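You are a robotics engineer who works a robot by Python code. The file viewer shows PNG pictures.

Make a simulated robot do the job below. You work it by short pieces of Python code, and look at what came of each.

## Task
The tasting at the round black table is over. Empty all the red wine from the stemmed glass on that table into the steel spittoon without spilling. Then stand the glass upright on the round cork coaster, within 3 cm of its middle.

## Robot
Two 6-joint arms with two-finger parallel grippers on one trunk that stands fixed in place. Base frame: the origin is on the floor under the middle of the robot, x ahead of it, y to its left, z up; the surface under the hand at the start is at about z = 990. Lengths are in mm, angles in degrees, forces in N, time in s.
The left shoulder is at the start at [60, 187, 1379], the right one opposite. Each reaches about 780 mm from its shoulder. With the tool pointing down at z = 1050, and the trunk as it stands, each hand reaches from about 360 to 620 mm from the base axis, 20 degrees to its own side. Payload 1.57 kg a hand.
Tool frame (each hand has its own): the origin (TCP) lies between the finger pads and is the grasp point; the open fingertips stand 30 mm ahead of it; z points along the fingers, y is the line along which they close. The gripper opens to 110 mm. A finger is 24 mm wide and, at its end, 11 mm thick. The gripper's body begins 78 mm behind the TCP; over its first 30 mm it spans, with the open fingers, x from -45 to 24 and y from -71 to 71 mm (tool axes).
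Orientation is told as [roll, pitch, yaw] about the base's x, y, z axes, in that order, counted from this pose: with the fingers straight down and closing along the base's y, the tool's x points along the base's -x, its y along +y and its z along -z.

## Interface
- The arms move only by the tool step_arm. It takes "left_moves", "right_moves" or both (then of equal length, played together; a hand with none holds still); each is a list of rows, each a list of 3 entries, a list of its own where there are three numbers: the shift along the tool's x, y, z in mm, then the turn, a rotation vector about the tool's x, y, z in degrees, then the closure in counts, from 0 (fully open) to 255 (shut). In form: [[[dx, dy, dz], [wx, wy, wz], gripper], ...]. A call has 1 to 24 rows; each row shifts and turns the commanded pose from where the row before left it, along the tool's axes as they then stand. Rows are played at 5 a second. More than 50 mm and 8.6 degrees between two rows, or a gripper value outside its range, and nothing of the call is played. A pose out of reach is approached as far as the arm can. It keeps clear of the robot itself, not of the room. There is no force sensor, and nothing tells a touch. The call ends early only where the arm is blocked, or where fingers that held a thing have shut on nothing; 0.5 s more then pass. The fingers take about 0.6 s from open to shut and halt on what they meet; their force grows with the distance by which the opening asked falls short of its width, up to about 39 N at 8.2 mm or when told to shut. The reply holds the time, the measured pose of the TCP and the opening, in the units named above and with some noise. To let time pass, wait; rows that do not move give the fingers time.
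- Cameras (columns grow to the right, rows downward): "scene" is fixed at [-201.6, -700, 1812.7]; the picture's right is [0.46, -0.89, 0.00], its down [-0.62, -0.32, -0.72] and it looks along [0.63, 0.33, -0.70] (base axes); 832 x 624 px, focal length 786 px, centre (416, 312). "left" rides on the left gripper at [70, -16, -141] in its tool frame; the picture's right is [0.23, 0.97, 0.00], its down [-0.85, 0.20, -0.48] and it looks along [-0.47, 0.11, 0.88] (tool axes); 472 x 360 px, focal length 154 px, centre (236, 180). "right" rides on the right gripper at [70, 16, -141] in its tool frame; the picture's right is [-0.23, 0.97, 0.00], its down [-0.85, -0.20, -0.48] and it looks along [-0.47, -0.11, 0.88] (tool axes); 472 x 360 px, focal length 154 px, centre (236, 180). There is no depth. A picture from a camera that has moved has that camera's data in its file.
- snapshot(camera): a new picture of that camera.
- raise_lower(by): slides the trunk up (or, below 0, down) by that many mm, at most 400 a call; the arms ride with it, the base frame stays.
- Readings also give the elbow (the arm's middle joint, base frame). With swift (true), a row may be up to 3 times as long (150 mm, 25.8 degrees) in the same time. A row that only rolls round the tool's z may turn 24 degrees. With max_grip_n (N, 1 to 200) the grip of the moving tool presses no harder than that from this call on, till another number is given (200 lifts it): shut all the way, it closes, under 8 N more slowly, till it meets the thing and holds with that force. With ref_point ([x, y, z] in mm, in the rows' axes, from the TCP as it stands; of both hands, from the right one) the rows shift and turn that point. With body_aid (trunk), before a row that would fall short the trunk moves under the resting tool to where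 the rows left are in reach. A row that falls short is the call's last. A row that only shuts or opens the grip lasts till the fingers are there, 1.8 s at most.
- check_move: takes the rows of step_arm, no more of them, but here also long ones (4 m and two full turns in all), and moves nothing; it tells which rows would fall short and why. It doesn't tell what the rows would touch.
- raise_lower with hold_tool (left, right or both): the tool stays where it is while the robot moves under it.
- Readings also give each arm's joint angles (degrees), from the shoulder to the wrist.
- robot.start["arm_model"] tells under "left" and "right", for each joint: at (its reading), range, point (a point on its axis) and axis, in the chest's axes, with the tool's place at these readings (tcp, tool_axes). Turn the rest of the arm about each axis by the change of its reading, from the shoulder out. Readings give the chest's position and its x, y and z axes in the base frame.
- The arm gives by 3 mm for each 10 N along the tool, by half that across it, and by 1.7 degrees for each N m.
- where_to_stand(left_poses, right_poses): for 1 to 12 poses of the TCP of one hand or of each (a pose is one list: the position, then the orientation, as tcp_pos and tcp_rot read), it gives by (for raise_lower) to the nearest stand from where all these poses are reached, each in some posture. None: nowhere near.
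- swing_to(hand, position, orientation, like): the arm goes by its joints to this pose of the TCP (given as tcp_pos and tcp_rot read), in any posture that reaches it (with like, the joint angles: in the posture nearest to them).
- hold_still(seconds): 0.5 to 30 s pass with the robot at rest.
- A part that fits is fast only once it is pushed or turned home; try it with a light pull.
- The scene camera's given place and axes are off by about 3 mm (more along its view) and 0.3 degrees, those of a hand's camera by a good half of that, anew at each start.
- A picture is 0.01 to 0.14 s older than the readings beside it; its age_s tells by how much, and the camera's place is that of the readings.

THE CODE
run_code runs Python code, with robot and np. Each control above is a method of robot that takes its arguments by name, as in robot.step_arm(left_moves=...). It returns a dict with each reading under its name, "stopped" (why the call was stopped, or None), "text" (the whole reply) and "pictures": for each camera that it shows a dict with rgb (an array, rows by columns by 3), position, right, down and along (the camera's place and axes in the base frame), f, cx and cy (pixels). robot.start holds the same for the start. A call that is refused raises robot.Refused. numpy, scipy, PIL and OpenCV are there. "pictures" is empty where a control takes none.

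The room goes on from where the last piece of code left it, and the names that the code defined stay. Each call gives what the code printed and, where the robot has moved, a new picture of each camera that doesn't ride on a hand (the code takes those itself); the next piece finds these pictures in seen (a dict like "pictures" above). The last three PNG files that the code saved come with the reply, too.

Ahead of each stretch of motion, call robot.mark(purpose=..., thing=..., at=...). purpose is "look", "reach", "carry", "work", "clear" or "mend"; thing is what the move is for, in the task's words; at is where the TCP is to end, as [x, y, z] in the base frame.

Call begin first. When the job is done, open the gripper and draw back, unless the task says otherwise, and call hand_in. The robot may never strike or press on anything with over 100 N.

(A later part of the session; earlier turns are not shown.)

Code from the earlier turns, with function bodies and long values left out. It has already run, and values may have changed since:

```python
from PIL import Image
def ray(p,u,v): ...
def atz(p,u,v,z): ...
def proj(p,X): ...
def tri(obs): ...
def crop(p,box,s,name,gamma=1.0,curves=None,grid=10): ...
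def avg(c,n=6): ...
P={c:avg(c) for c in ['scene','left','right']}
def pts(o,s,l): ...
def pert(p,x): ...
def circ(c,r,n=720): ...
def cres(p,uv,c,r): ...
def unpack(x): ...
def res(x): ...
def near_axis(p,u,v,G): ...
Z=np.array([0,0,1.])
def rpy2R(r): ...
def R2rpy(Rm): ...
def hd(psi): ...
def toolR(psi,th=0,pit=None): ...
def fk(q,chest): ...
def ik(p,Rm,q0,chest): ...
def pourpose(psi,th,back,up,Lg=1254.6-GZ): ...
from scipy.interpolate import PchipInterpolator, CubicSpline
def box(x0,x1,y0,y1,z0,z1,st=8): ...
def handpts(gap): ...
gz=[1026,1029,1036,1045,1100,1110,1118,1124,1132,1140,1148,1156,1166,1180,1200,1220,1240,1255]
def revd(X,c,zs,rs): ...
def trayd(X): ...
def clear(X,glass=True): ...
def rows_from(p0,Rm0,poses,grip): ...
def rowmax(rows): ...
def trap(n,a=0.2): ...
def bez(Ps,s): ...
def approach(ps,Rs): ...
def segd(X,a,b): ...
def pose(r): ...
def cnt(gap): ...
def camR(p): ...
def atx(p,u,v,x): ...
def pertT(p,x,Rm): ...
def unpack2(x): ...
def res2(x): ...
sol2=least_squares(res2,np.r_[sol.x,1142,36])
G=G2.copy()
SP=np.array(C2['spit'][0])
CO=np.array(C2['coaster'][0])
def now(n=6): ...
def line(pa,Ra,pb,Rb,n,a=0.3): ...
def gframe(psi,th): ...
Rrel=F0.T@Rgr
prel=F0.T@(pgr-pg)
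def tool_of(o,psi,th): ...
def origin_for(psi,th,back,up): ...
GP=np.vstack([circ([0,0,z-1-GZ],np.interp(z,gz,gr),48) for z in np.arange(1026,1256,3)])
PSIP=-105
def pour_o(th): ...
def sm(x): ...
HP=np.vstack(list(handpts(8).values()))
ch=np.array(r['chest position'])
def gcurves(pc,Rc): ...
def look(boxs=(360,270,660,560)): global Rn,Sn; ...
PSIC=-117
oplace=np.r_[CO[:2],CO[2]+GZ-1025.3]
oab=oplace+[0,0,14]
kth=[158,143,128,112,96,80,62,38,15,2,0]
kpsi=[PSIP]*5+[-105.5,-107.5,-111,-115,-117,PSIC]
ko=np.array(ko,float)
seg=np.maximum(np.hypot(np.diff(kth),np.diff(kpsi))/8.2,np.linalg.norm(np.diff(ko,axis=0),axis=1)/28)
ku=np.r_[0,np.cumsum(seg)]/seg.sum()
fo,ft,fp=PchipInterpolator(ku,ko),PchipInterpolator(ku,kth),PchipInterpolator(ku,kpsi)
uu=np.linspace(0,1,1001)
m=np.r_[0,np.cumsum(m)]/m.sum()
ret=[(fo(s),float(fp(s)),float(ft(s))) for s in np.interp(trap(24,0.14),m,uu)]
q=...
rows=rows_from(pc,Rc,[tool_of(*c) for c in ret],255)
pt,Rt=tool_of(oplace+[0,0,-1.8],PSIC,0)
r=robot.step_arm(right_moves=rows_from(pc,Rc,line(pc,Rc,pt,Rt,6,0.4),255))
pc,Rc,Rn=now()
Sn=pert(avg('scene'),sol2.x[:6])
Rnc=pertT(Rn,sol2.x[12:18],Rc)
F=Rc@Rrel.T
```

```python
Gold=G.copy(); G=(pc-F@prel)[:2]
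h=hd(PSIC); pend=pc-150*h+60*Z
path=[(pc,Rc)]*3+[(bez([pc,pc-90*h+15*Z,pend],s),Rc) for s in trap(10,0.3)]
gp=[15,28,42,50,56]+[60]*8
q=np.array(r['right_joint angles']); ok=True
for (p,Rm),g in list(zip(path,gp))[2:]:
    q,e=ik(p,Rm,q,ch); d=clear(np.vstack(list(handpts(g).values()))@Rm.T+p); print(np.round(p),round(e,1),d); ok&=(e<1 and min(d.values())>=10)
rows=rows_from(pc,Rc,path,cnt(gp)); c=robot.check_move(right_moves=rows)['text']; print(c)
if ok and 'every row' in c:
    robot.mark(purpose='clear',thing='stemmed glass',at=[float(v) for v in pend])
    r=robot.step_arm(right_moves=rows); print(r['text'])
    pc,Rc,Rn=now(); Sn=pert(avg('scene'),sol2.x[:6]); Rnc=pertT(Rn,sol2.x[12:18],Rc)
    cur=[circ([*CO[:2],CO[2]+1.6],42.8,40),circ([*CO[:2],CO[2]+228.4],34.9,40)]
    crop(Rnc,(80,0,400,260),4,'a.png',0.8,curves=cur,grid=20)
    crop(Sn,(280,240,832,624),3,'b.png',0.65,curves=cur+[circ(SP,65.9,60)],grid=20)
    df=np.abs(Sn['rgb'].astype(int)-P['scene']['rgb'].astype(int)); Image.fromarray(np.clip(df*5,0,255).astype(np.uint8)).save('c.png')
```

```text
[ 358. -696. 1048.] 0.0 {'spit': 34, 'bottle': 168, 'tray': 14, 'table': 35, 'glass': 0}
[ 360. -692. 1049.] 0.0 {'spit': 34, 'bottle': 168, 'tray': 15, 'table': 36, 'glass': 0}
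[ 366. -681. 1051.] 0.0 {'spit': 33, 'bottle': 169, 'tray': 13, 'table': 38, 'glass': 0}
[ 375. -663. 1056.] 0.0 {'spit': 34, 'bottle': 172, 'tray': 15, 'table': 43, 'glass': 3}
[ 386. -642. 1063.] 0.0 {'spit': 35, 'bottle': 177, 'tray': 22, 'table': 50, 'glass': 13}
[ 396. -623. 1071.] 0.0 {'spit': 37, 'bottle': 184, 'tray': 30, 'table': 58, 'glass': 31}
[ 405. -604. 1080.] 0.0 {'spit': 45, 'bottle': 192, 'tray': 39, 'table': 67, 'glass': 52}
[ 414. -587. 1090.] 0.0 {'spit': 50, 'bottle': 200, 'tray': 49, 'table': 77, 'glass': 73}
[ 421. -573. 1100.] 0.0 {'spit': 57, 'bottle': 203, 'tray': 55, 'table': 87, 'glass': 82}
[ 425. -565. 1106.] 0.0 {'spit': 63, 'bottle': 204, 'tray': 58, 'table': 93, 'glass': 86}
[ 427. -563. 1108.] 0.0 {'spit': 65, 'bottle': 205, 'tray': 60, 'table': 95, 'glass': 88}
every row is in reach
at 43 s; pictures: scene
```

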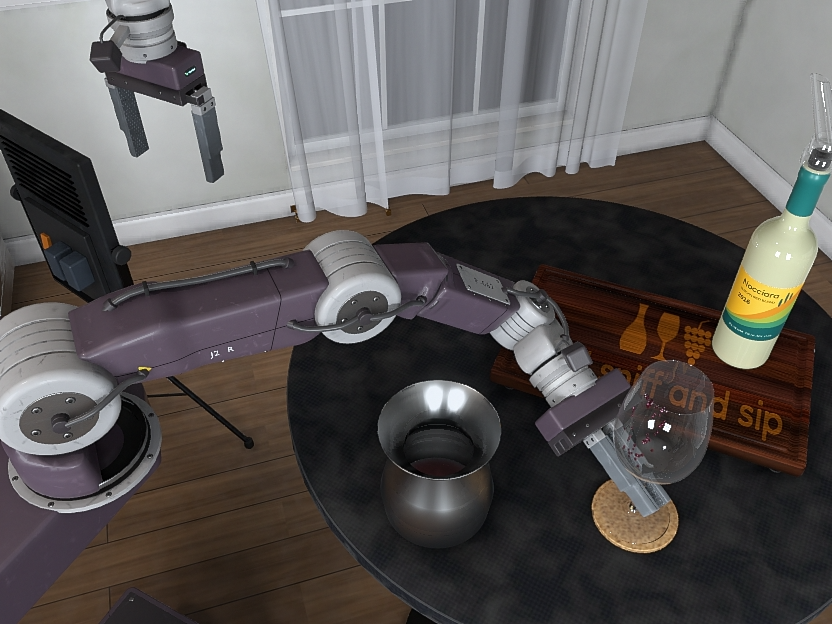

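```python
gz=[z-30.3 for z in gz]
gp=[15,28,42,50,58,66,74,84,94,104,110,110,110]
q=np.array(r['right_joint angles']); ok=True
for (p,Rm),g in list(zip(path,gp))[2:]:
    q,e=ik(p,Rm,q,ch); d=clear(np.vstack(list(handpts(g).values()))@Rm.T+p); print(np.round(p),round(e,1),d); ok&=(e<1 and min(d.values())>=10)
rows=rows_from(pc,Rc,path,cnt(gp))
if ok:
    robot.mark(purpose='clear',thing='stemmed glass',at=[float(v) for v in pend])
    r=robot.step_arm(right_moves=rows); print(r['text'])
    pc,Rc,Rn=now(); Sn=pert(avg('scene'),sol2.x[:6]); Rnc=pertT(Rn,sol2.x[12:18],Rc)
    cur=[circ([*CO[:2],CO[2]+1.6],42.8,40),circ([*CO[:2],CO[2]+228.4],34.9,40)]
    crop(Rnc,(80,0,400,260),4,'a.png',0.8,curves=cur,grid=20)
    crop(Sn,(280,240,832,624),3,'b.png',0.65,curves=cur+[circ(SP,65.9,60)],grid=20)
    df=np.abs(Sn['rgb'].astype(int)-P['scene']['rgb'].astype(int)); Image.fromarray(np.clip(df*5,0,255).astype(np.uint8)).save('c.png')
```

```text
[ 358. -696. 1048.] 0.0 {'spit': 34, 'bottle': 168, 'tray': 14, 'table': 35, 'glass': 16}
[ 360. -692. 1049.] 0.0 {'spit': 34, 'bottle': 168, 'tray': 15, 'table': 36, 'glass': 20}
[ 366. -681. 1051.] 0.0 {'spit': 33, 'bottle': 169, 'tray': 13, 'table': 38, 'glass': 24}
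[ 375. -663. 1056.] 0.0 {'spit': 34, 'bottle': 172, 'tray': 15, 'table': 43, 'glass': 28}
[ 386. -642. 1063.] 0.0 {'spit': 35, 'bottle': 177, 'tray': 22, 'table': 50, 'glass': 37}
[ 396. -623. 1071.] 0.0 {'spit': 37, 'bottle': 184, 'tray': 30, 'table': 58, 'glass': 45}
[ 405. -604. 1080.] 0.0 {'spit': 45, 'bottle': 185, 'tray': 39, 'table': 67, 'glass': 56}
[ 414. -587. 1090.] 0.0 {'spit': 50, 'bottle': 180, 'tray': 42, 'table': 77, 'glass': 67}
[ 421. -573. 1100.] 0.0 {'spit': 49, 'bottle': 178, 'tray': 49, 'table': 87, 'glass': 78}
[ 425. -565. 1106.] 0.0 {'spit': 48, 'bottle': 179, 'tray': 55, 'table': 93, 'glass': 83}
[ 427. -563. 1108.] 0.0 {'spit': 47, 'bottle': 180, 'tray': 57, 'table': 95, 'glass': 85}
t: 47.2
left_tcp_pos: [405.5, -43.2, 1281.5]
left_tcp_rot: [0.1, 0.2, -0.1]
left_finger_gap: 110.0
left_joint angles: [-33.6, 26.8, 0.0, 67.4, 0.0, 85.8, 33.6]
left_elbow: [194.9, 99.4, 1507.4]
right_tcp_pos: [429.1, -561.8, 1106.3]
right_tcp_rot: [0.0, 68.0, 63.0]
right_finger_gap: 110.2
right_joint angles: [20.2, 71.5, 0.0, 56.8, -68.6, 81.6, -51.9]
right_elbow: [323.4, -284.8, 1326.9]
right joints allow a turn about the tool's z of: [220.0, -120.0]
trunk travel left (down, up): [-797.0, 193.0]
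chest position: [0.7, -2.0, 1269.7]
chest axes: [[1.0, 0.0, -0.0017], [0.0, 1.0, 0.0013], [0.0017, -0.0013, 1.0]]
at 47 s; pictures: scene, a.png, b.png, c.png
```

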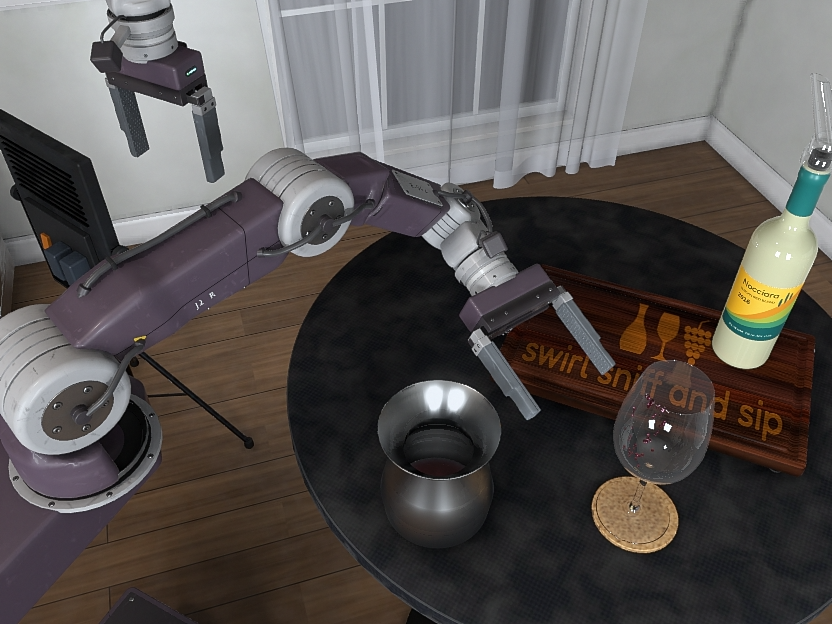

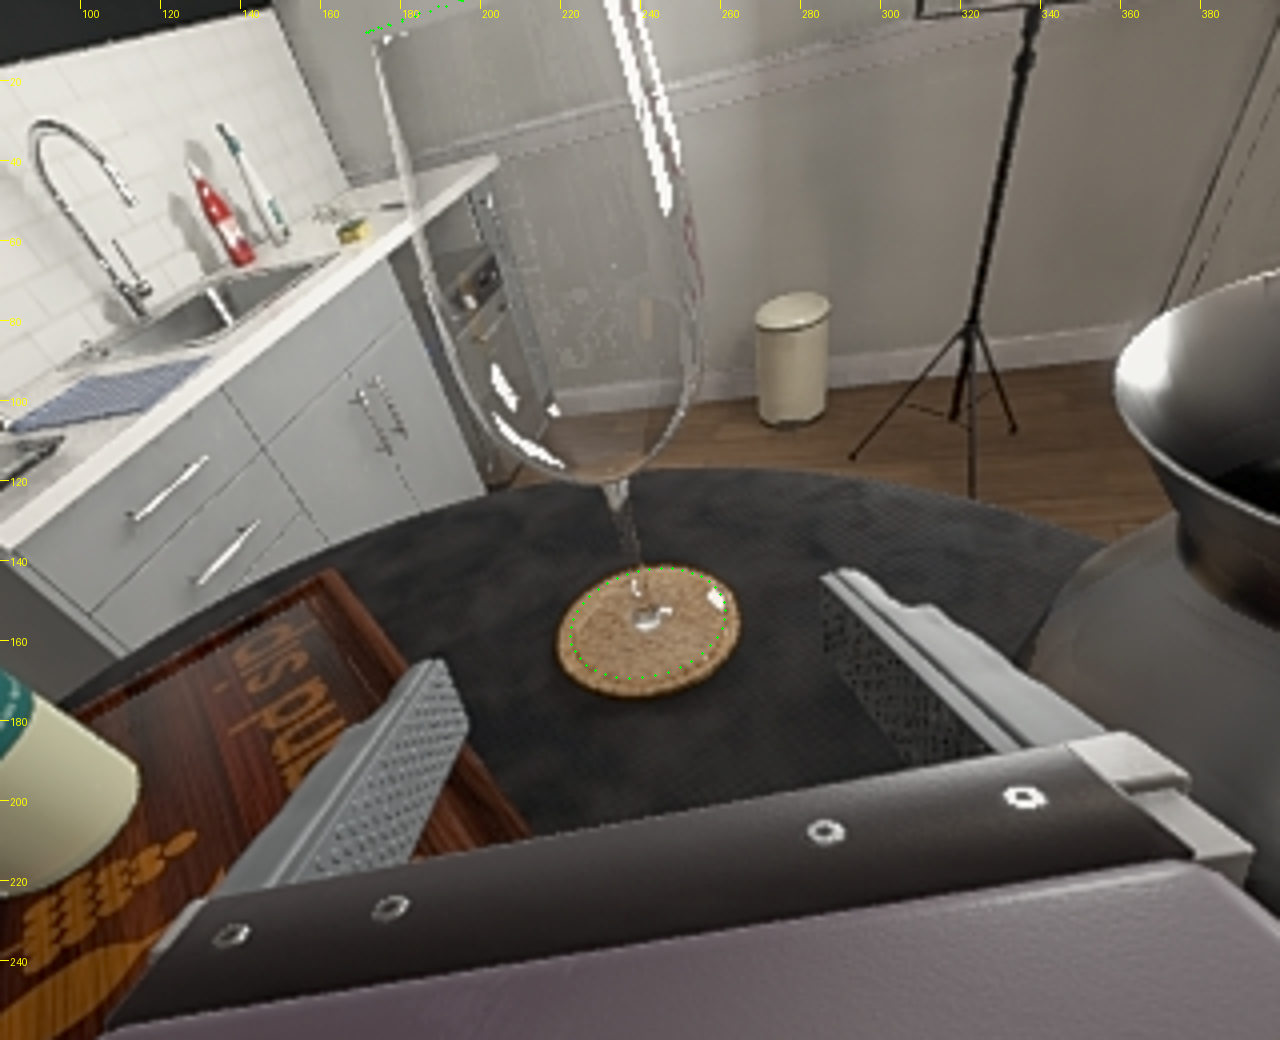

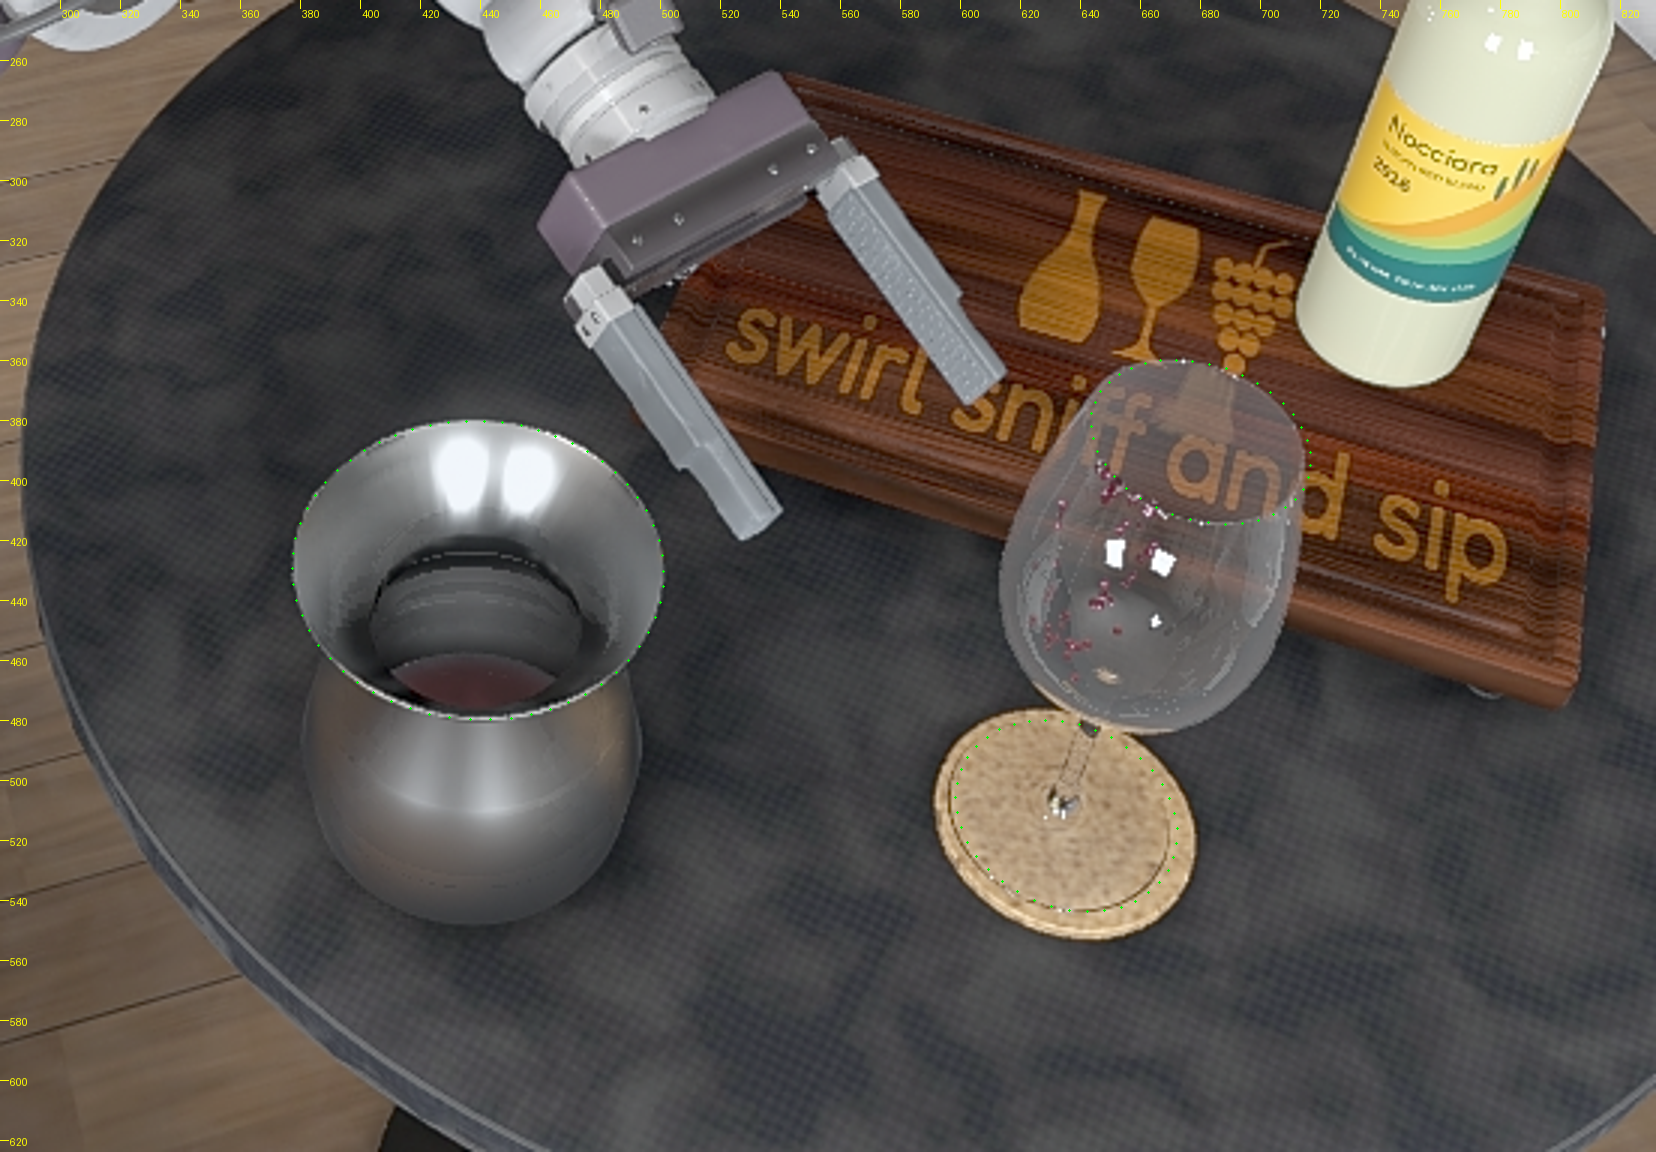

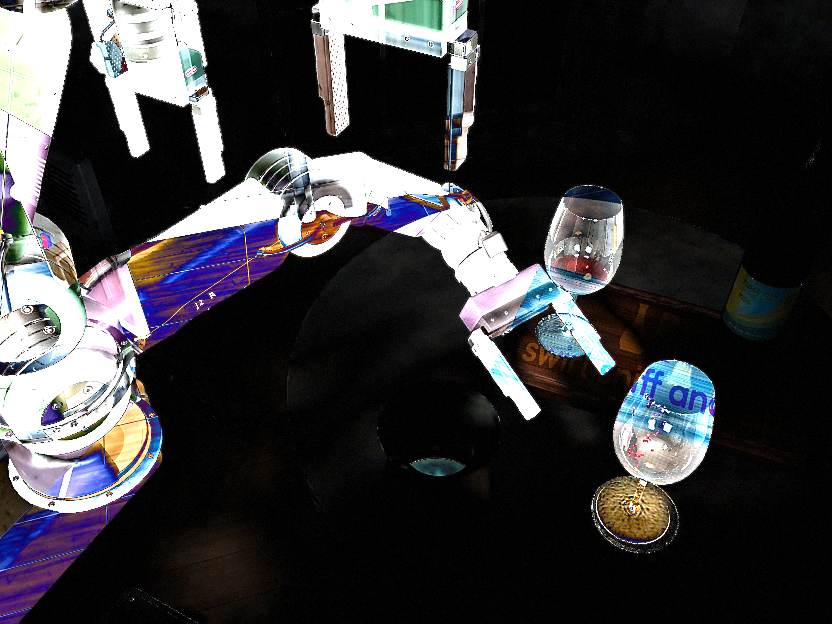

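Request:
hand_in()

```text
Handed in.
```

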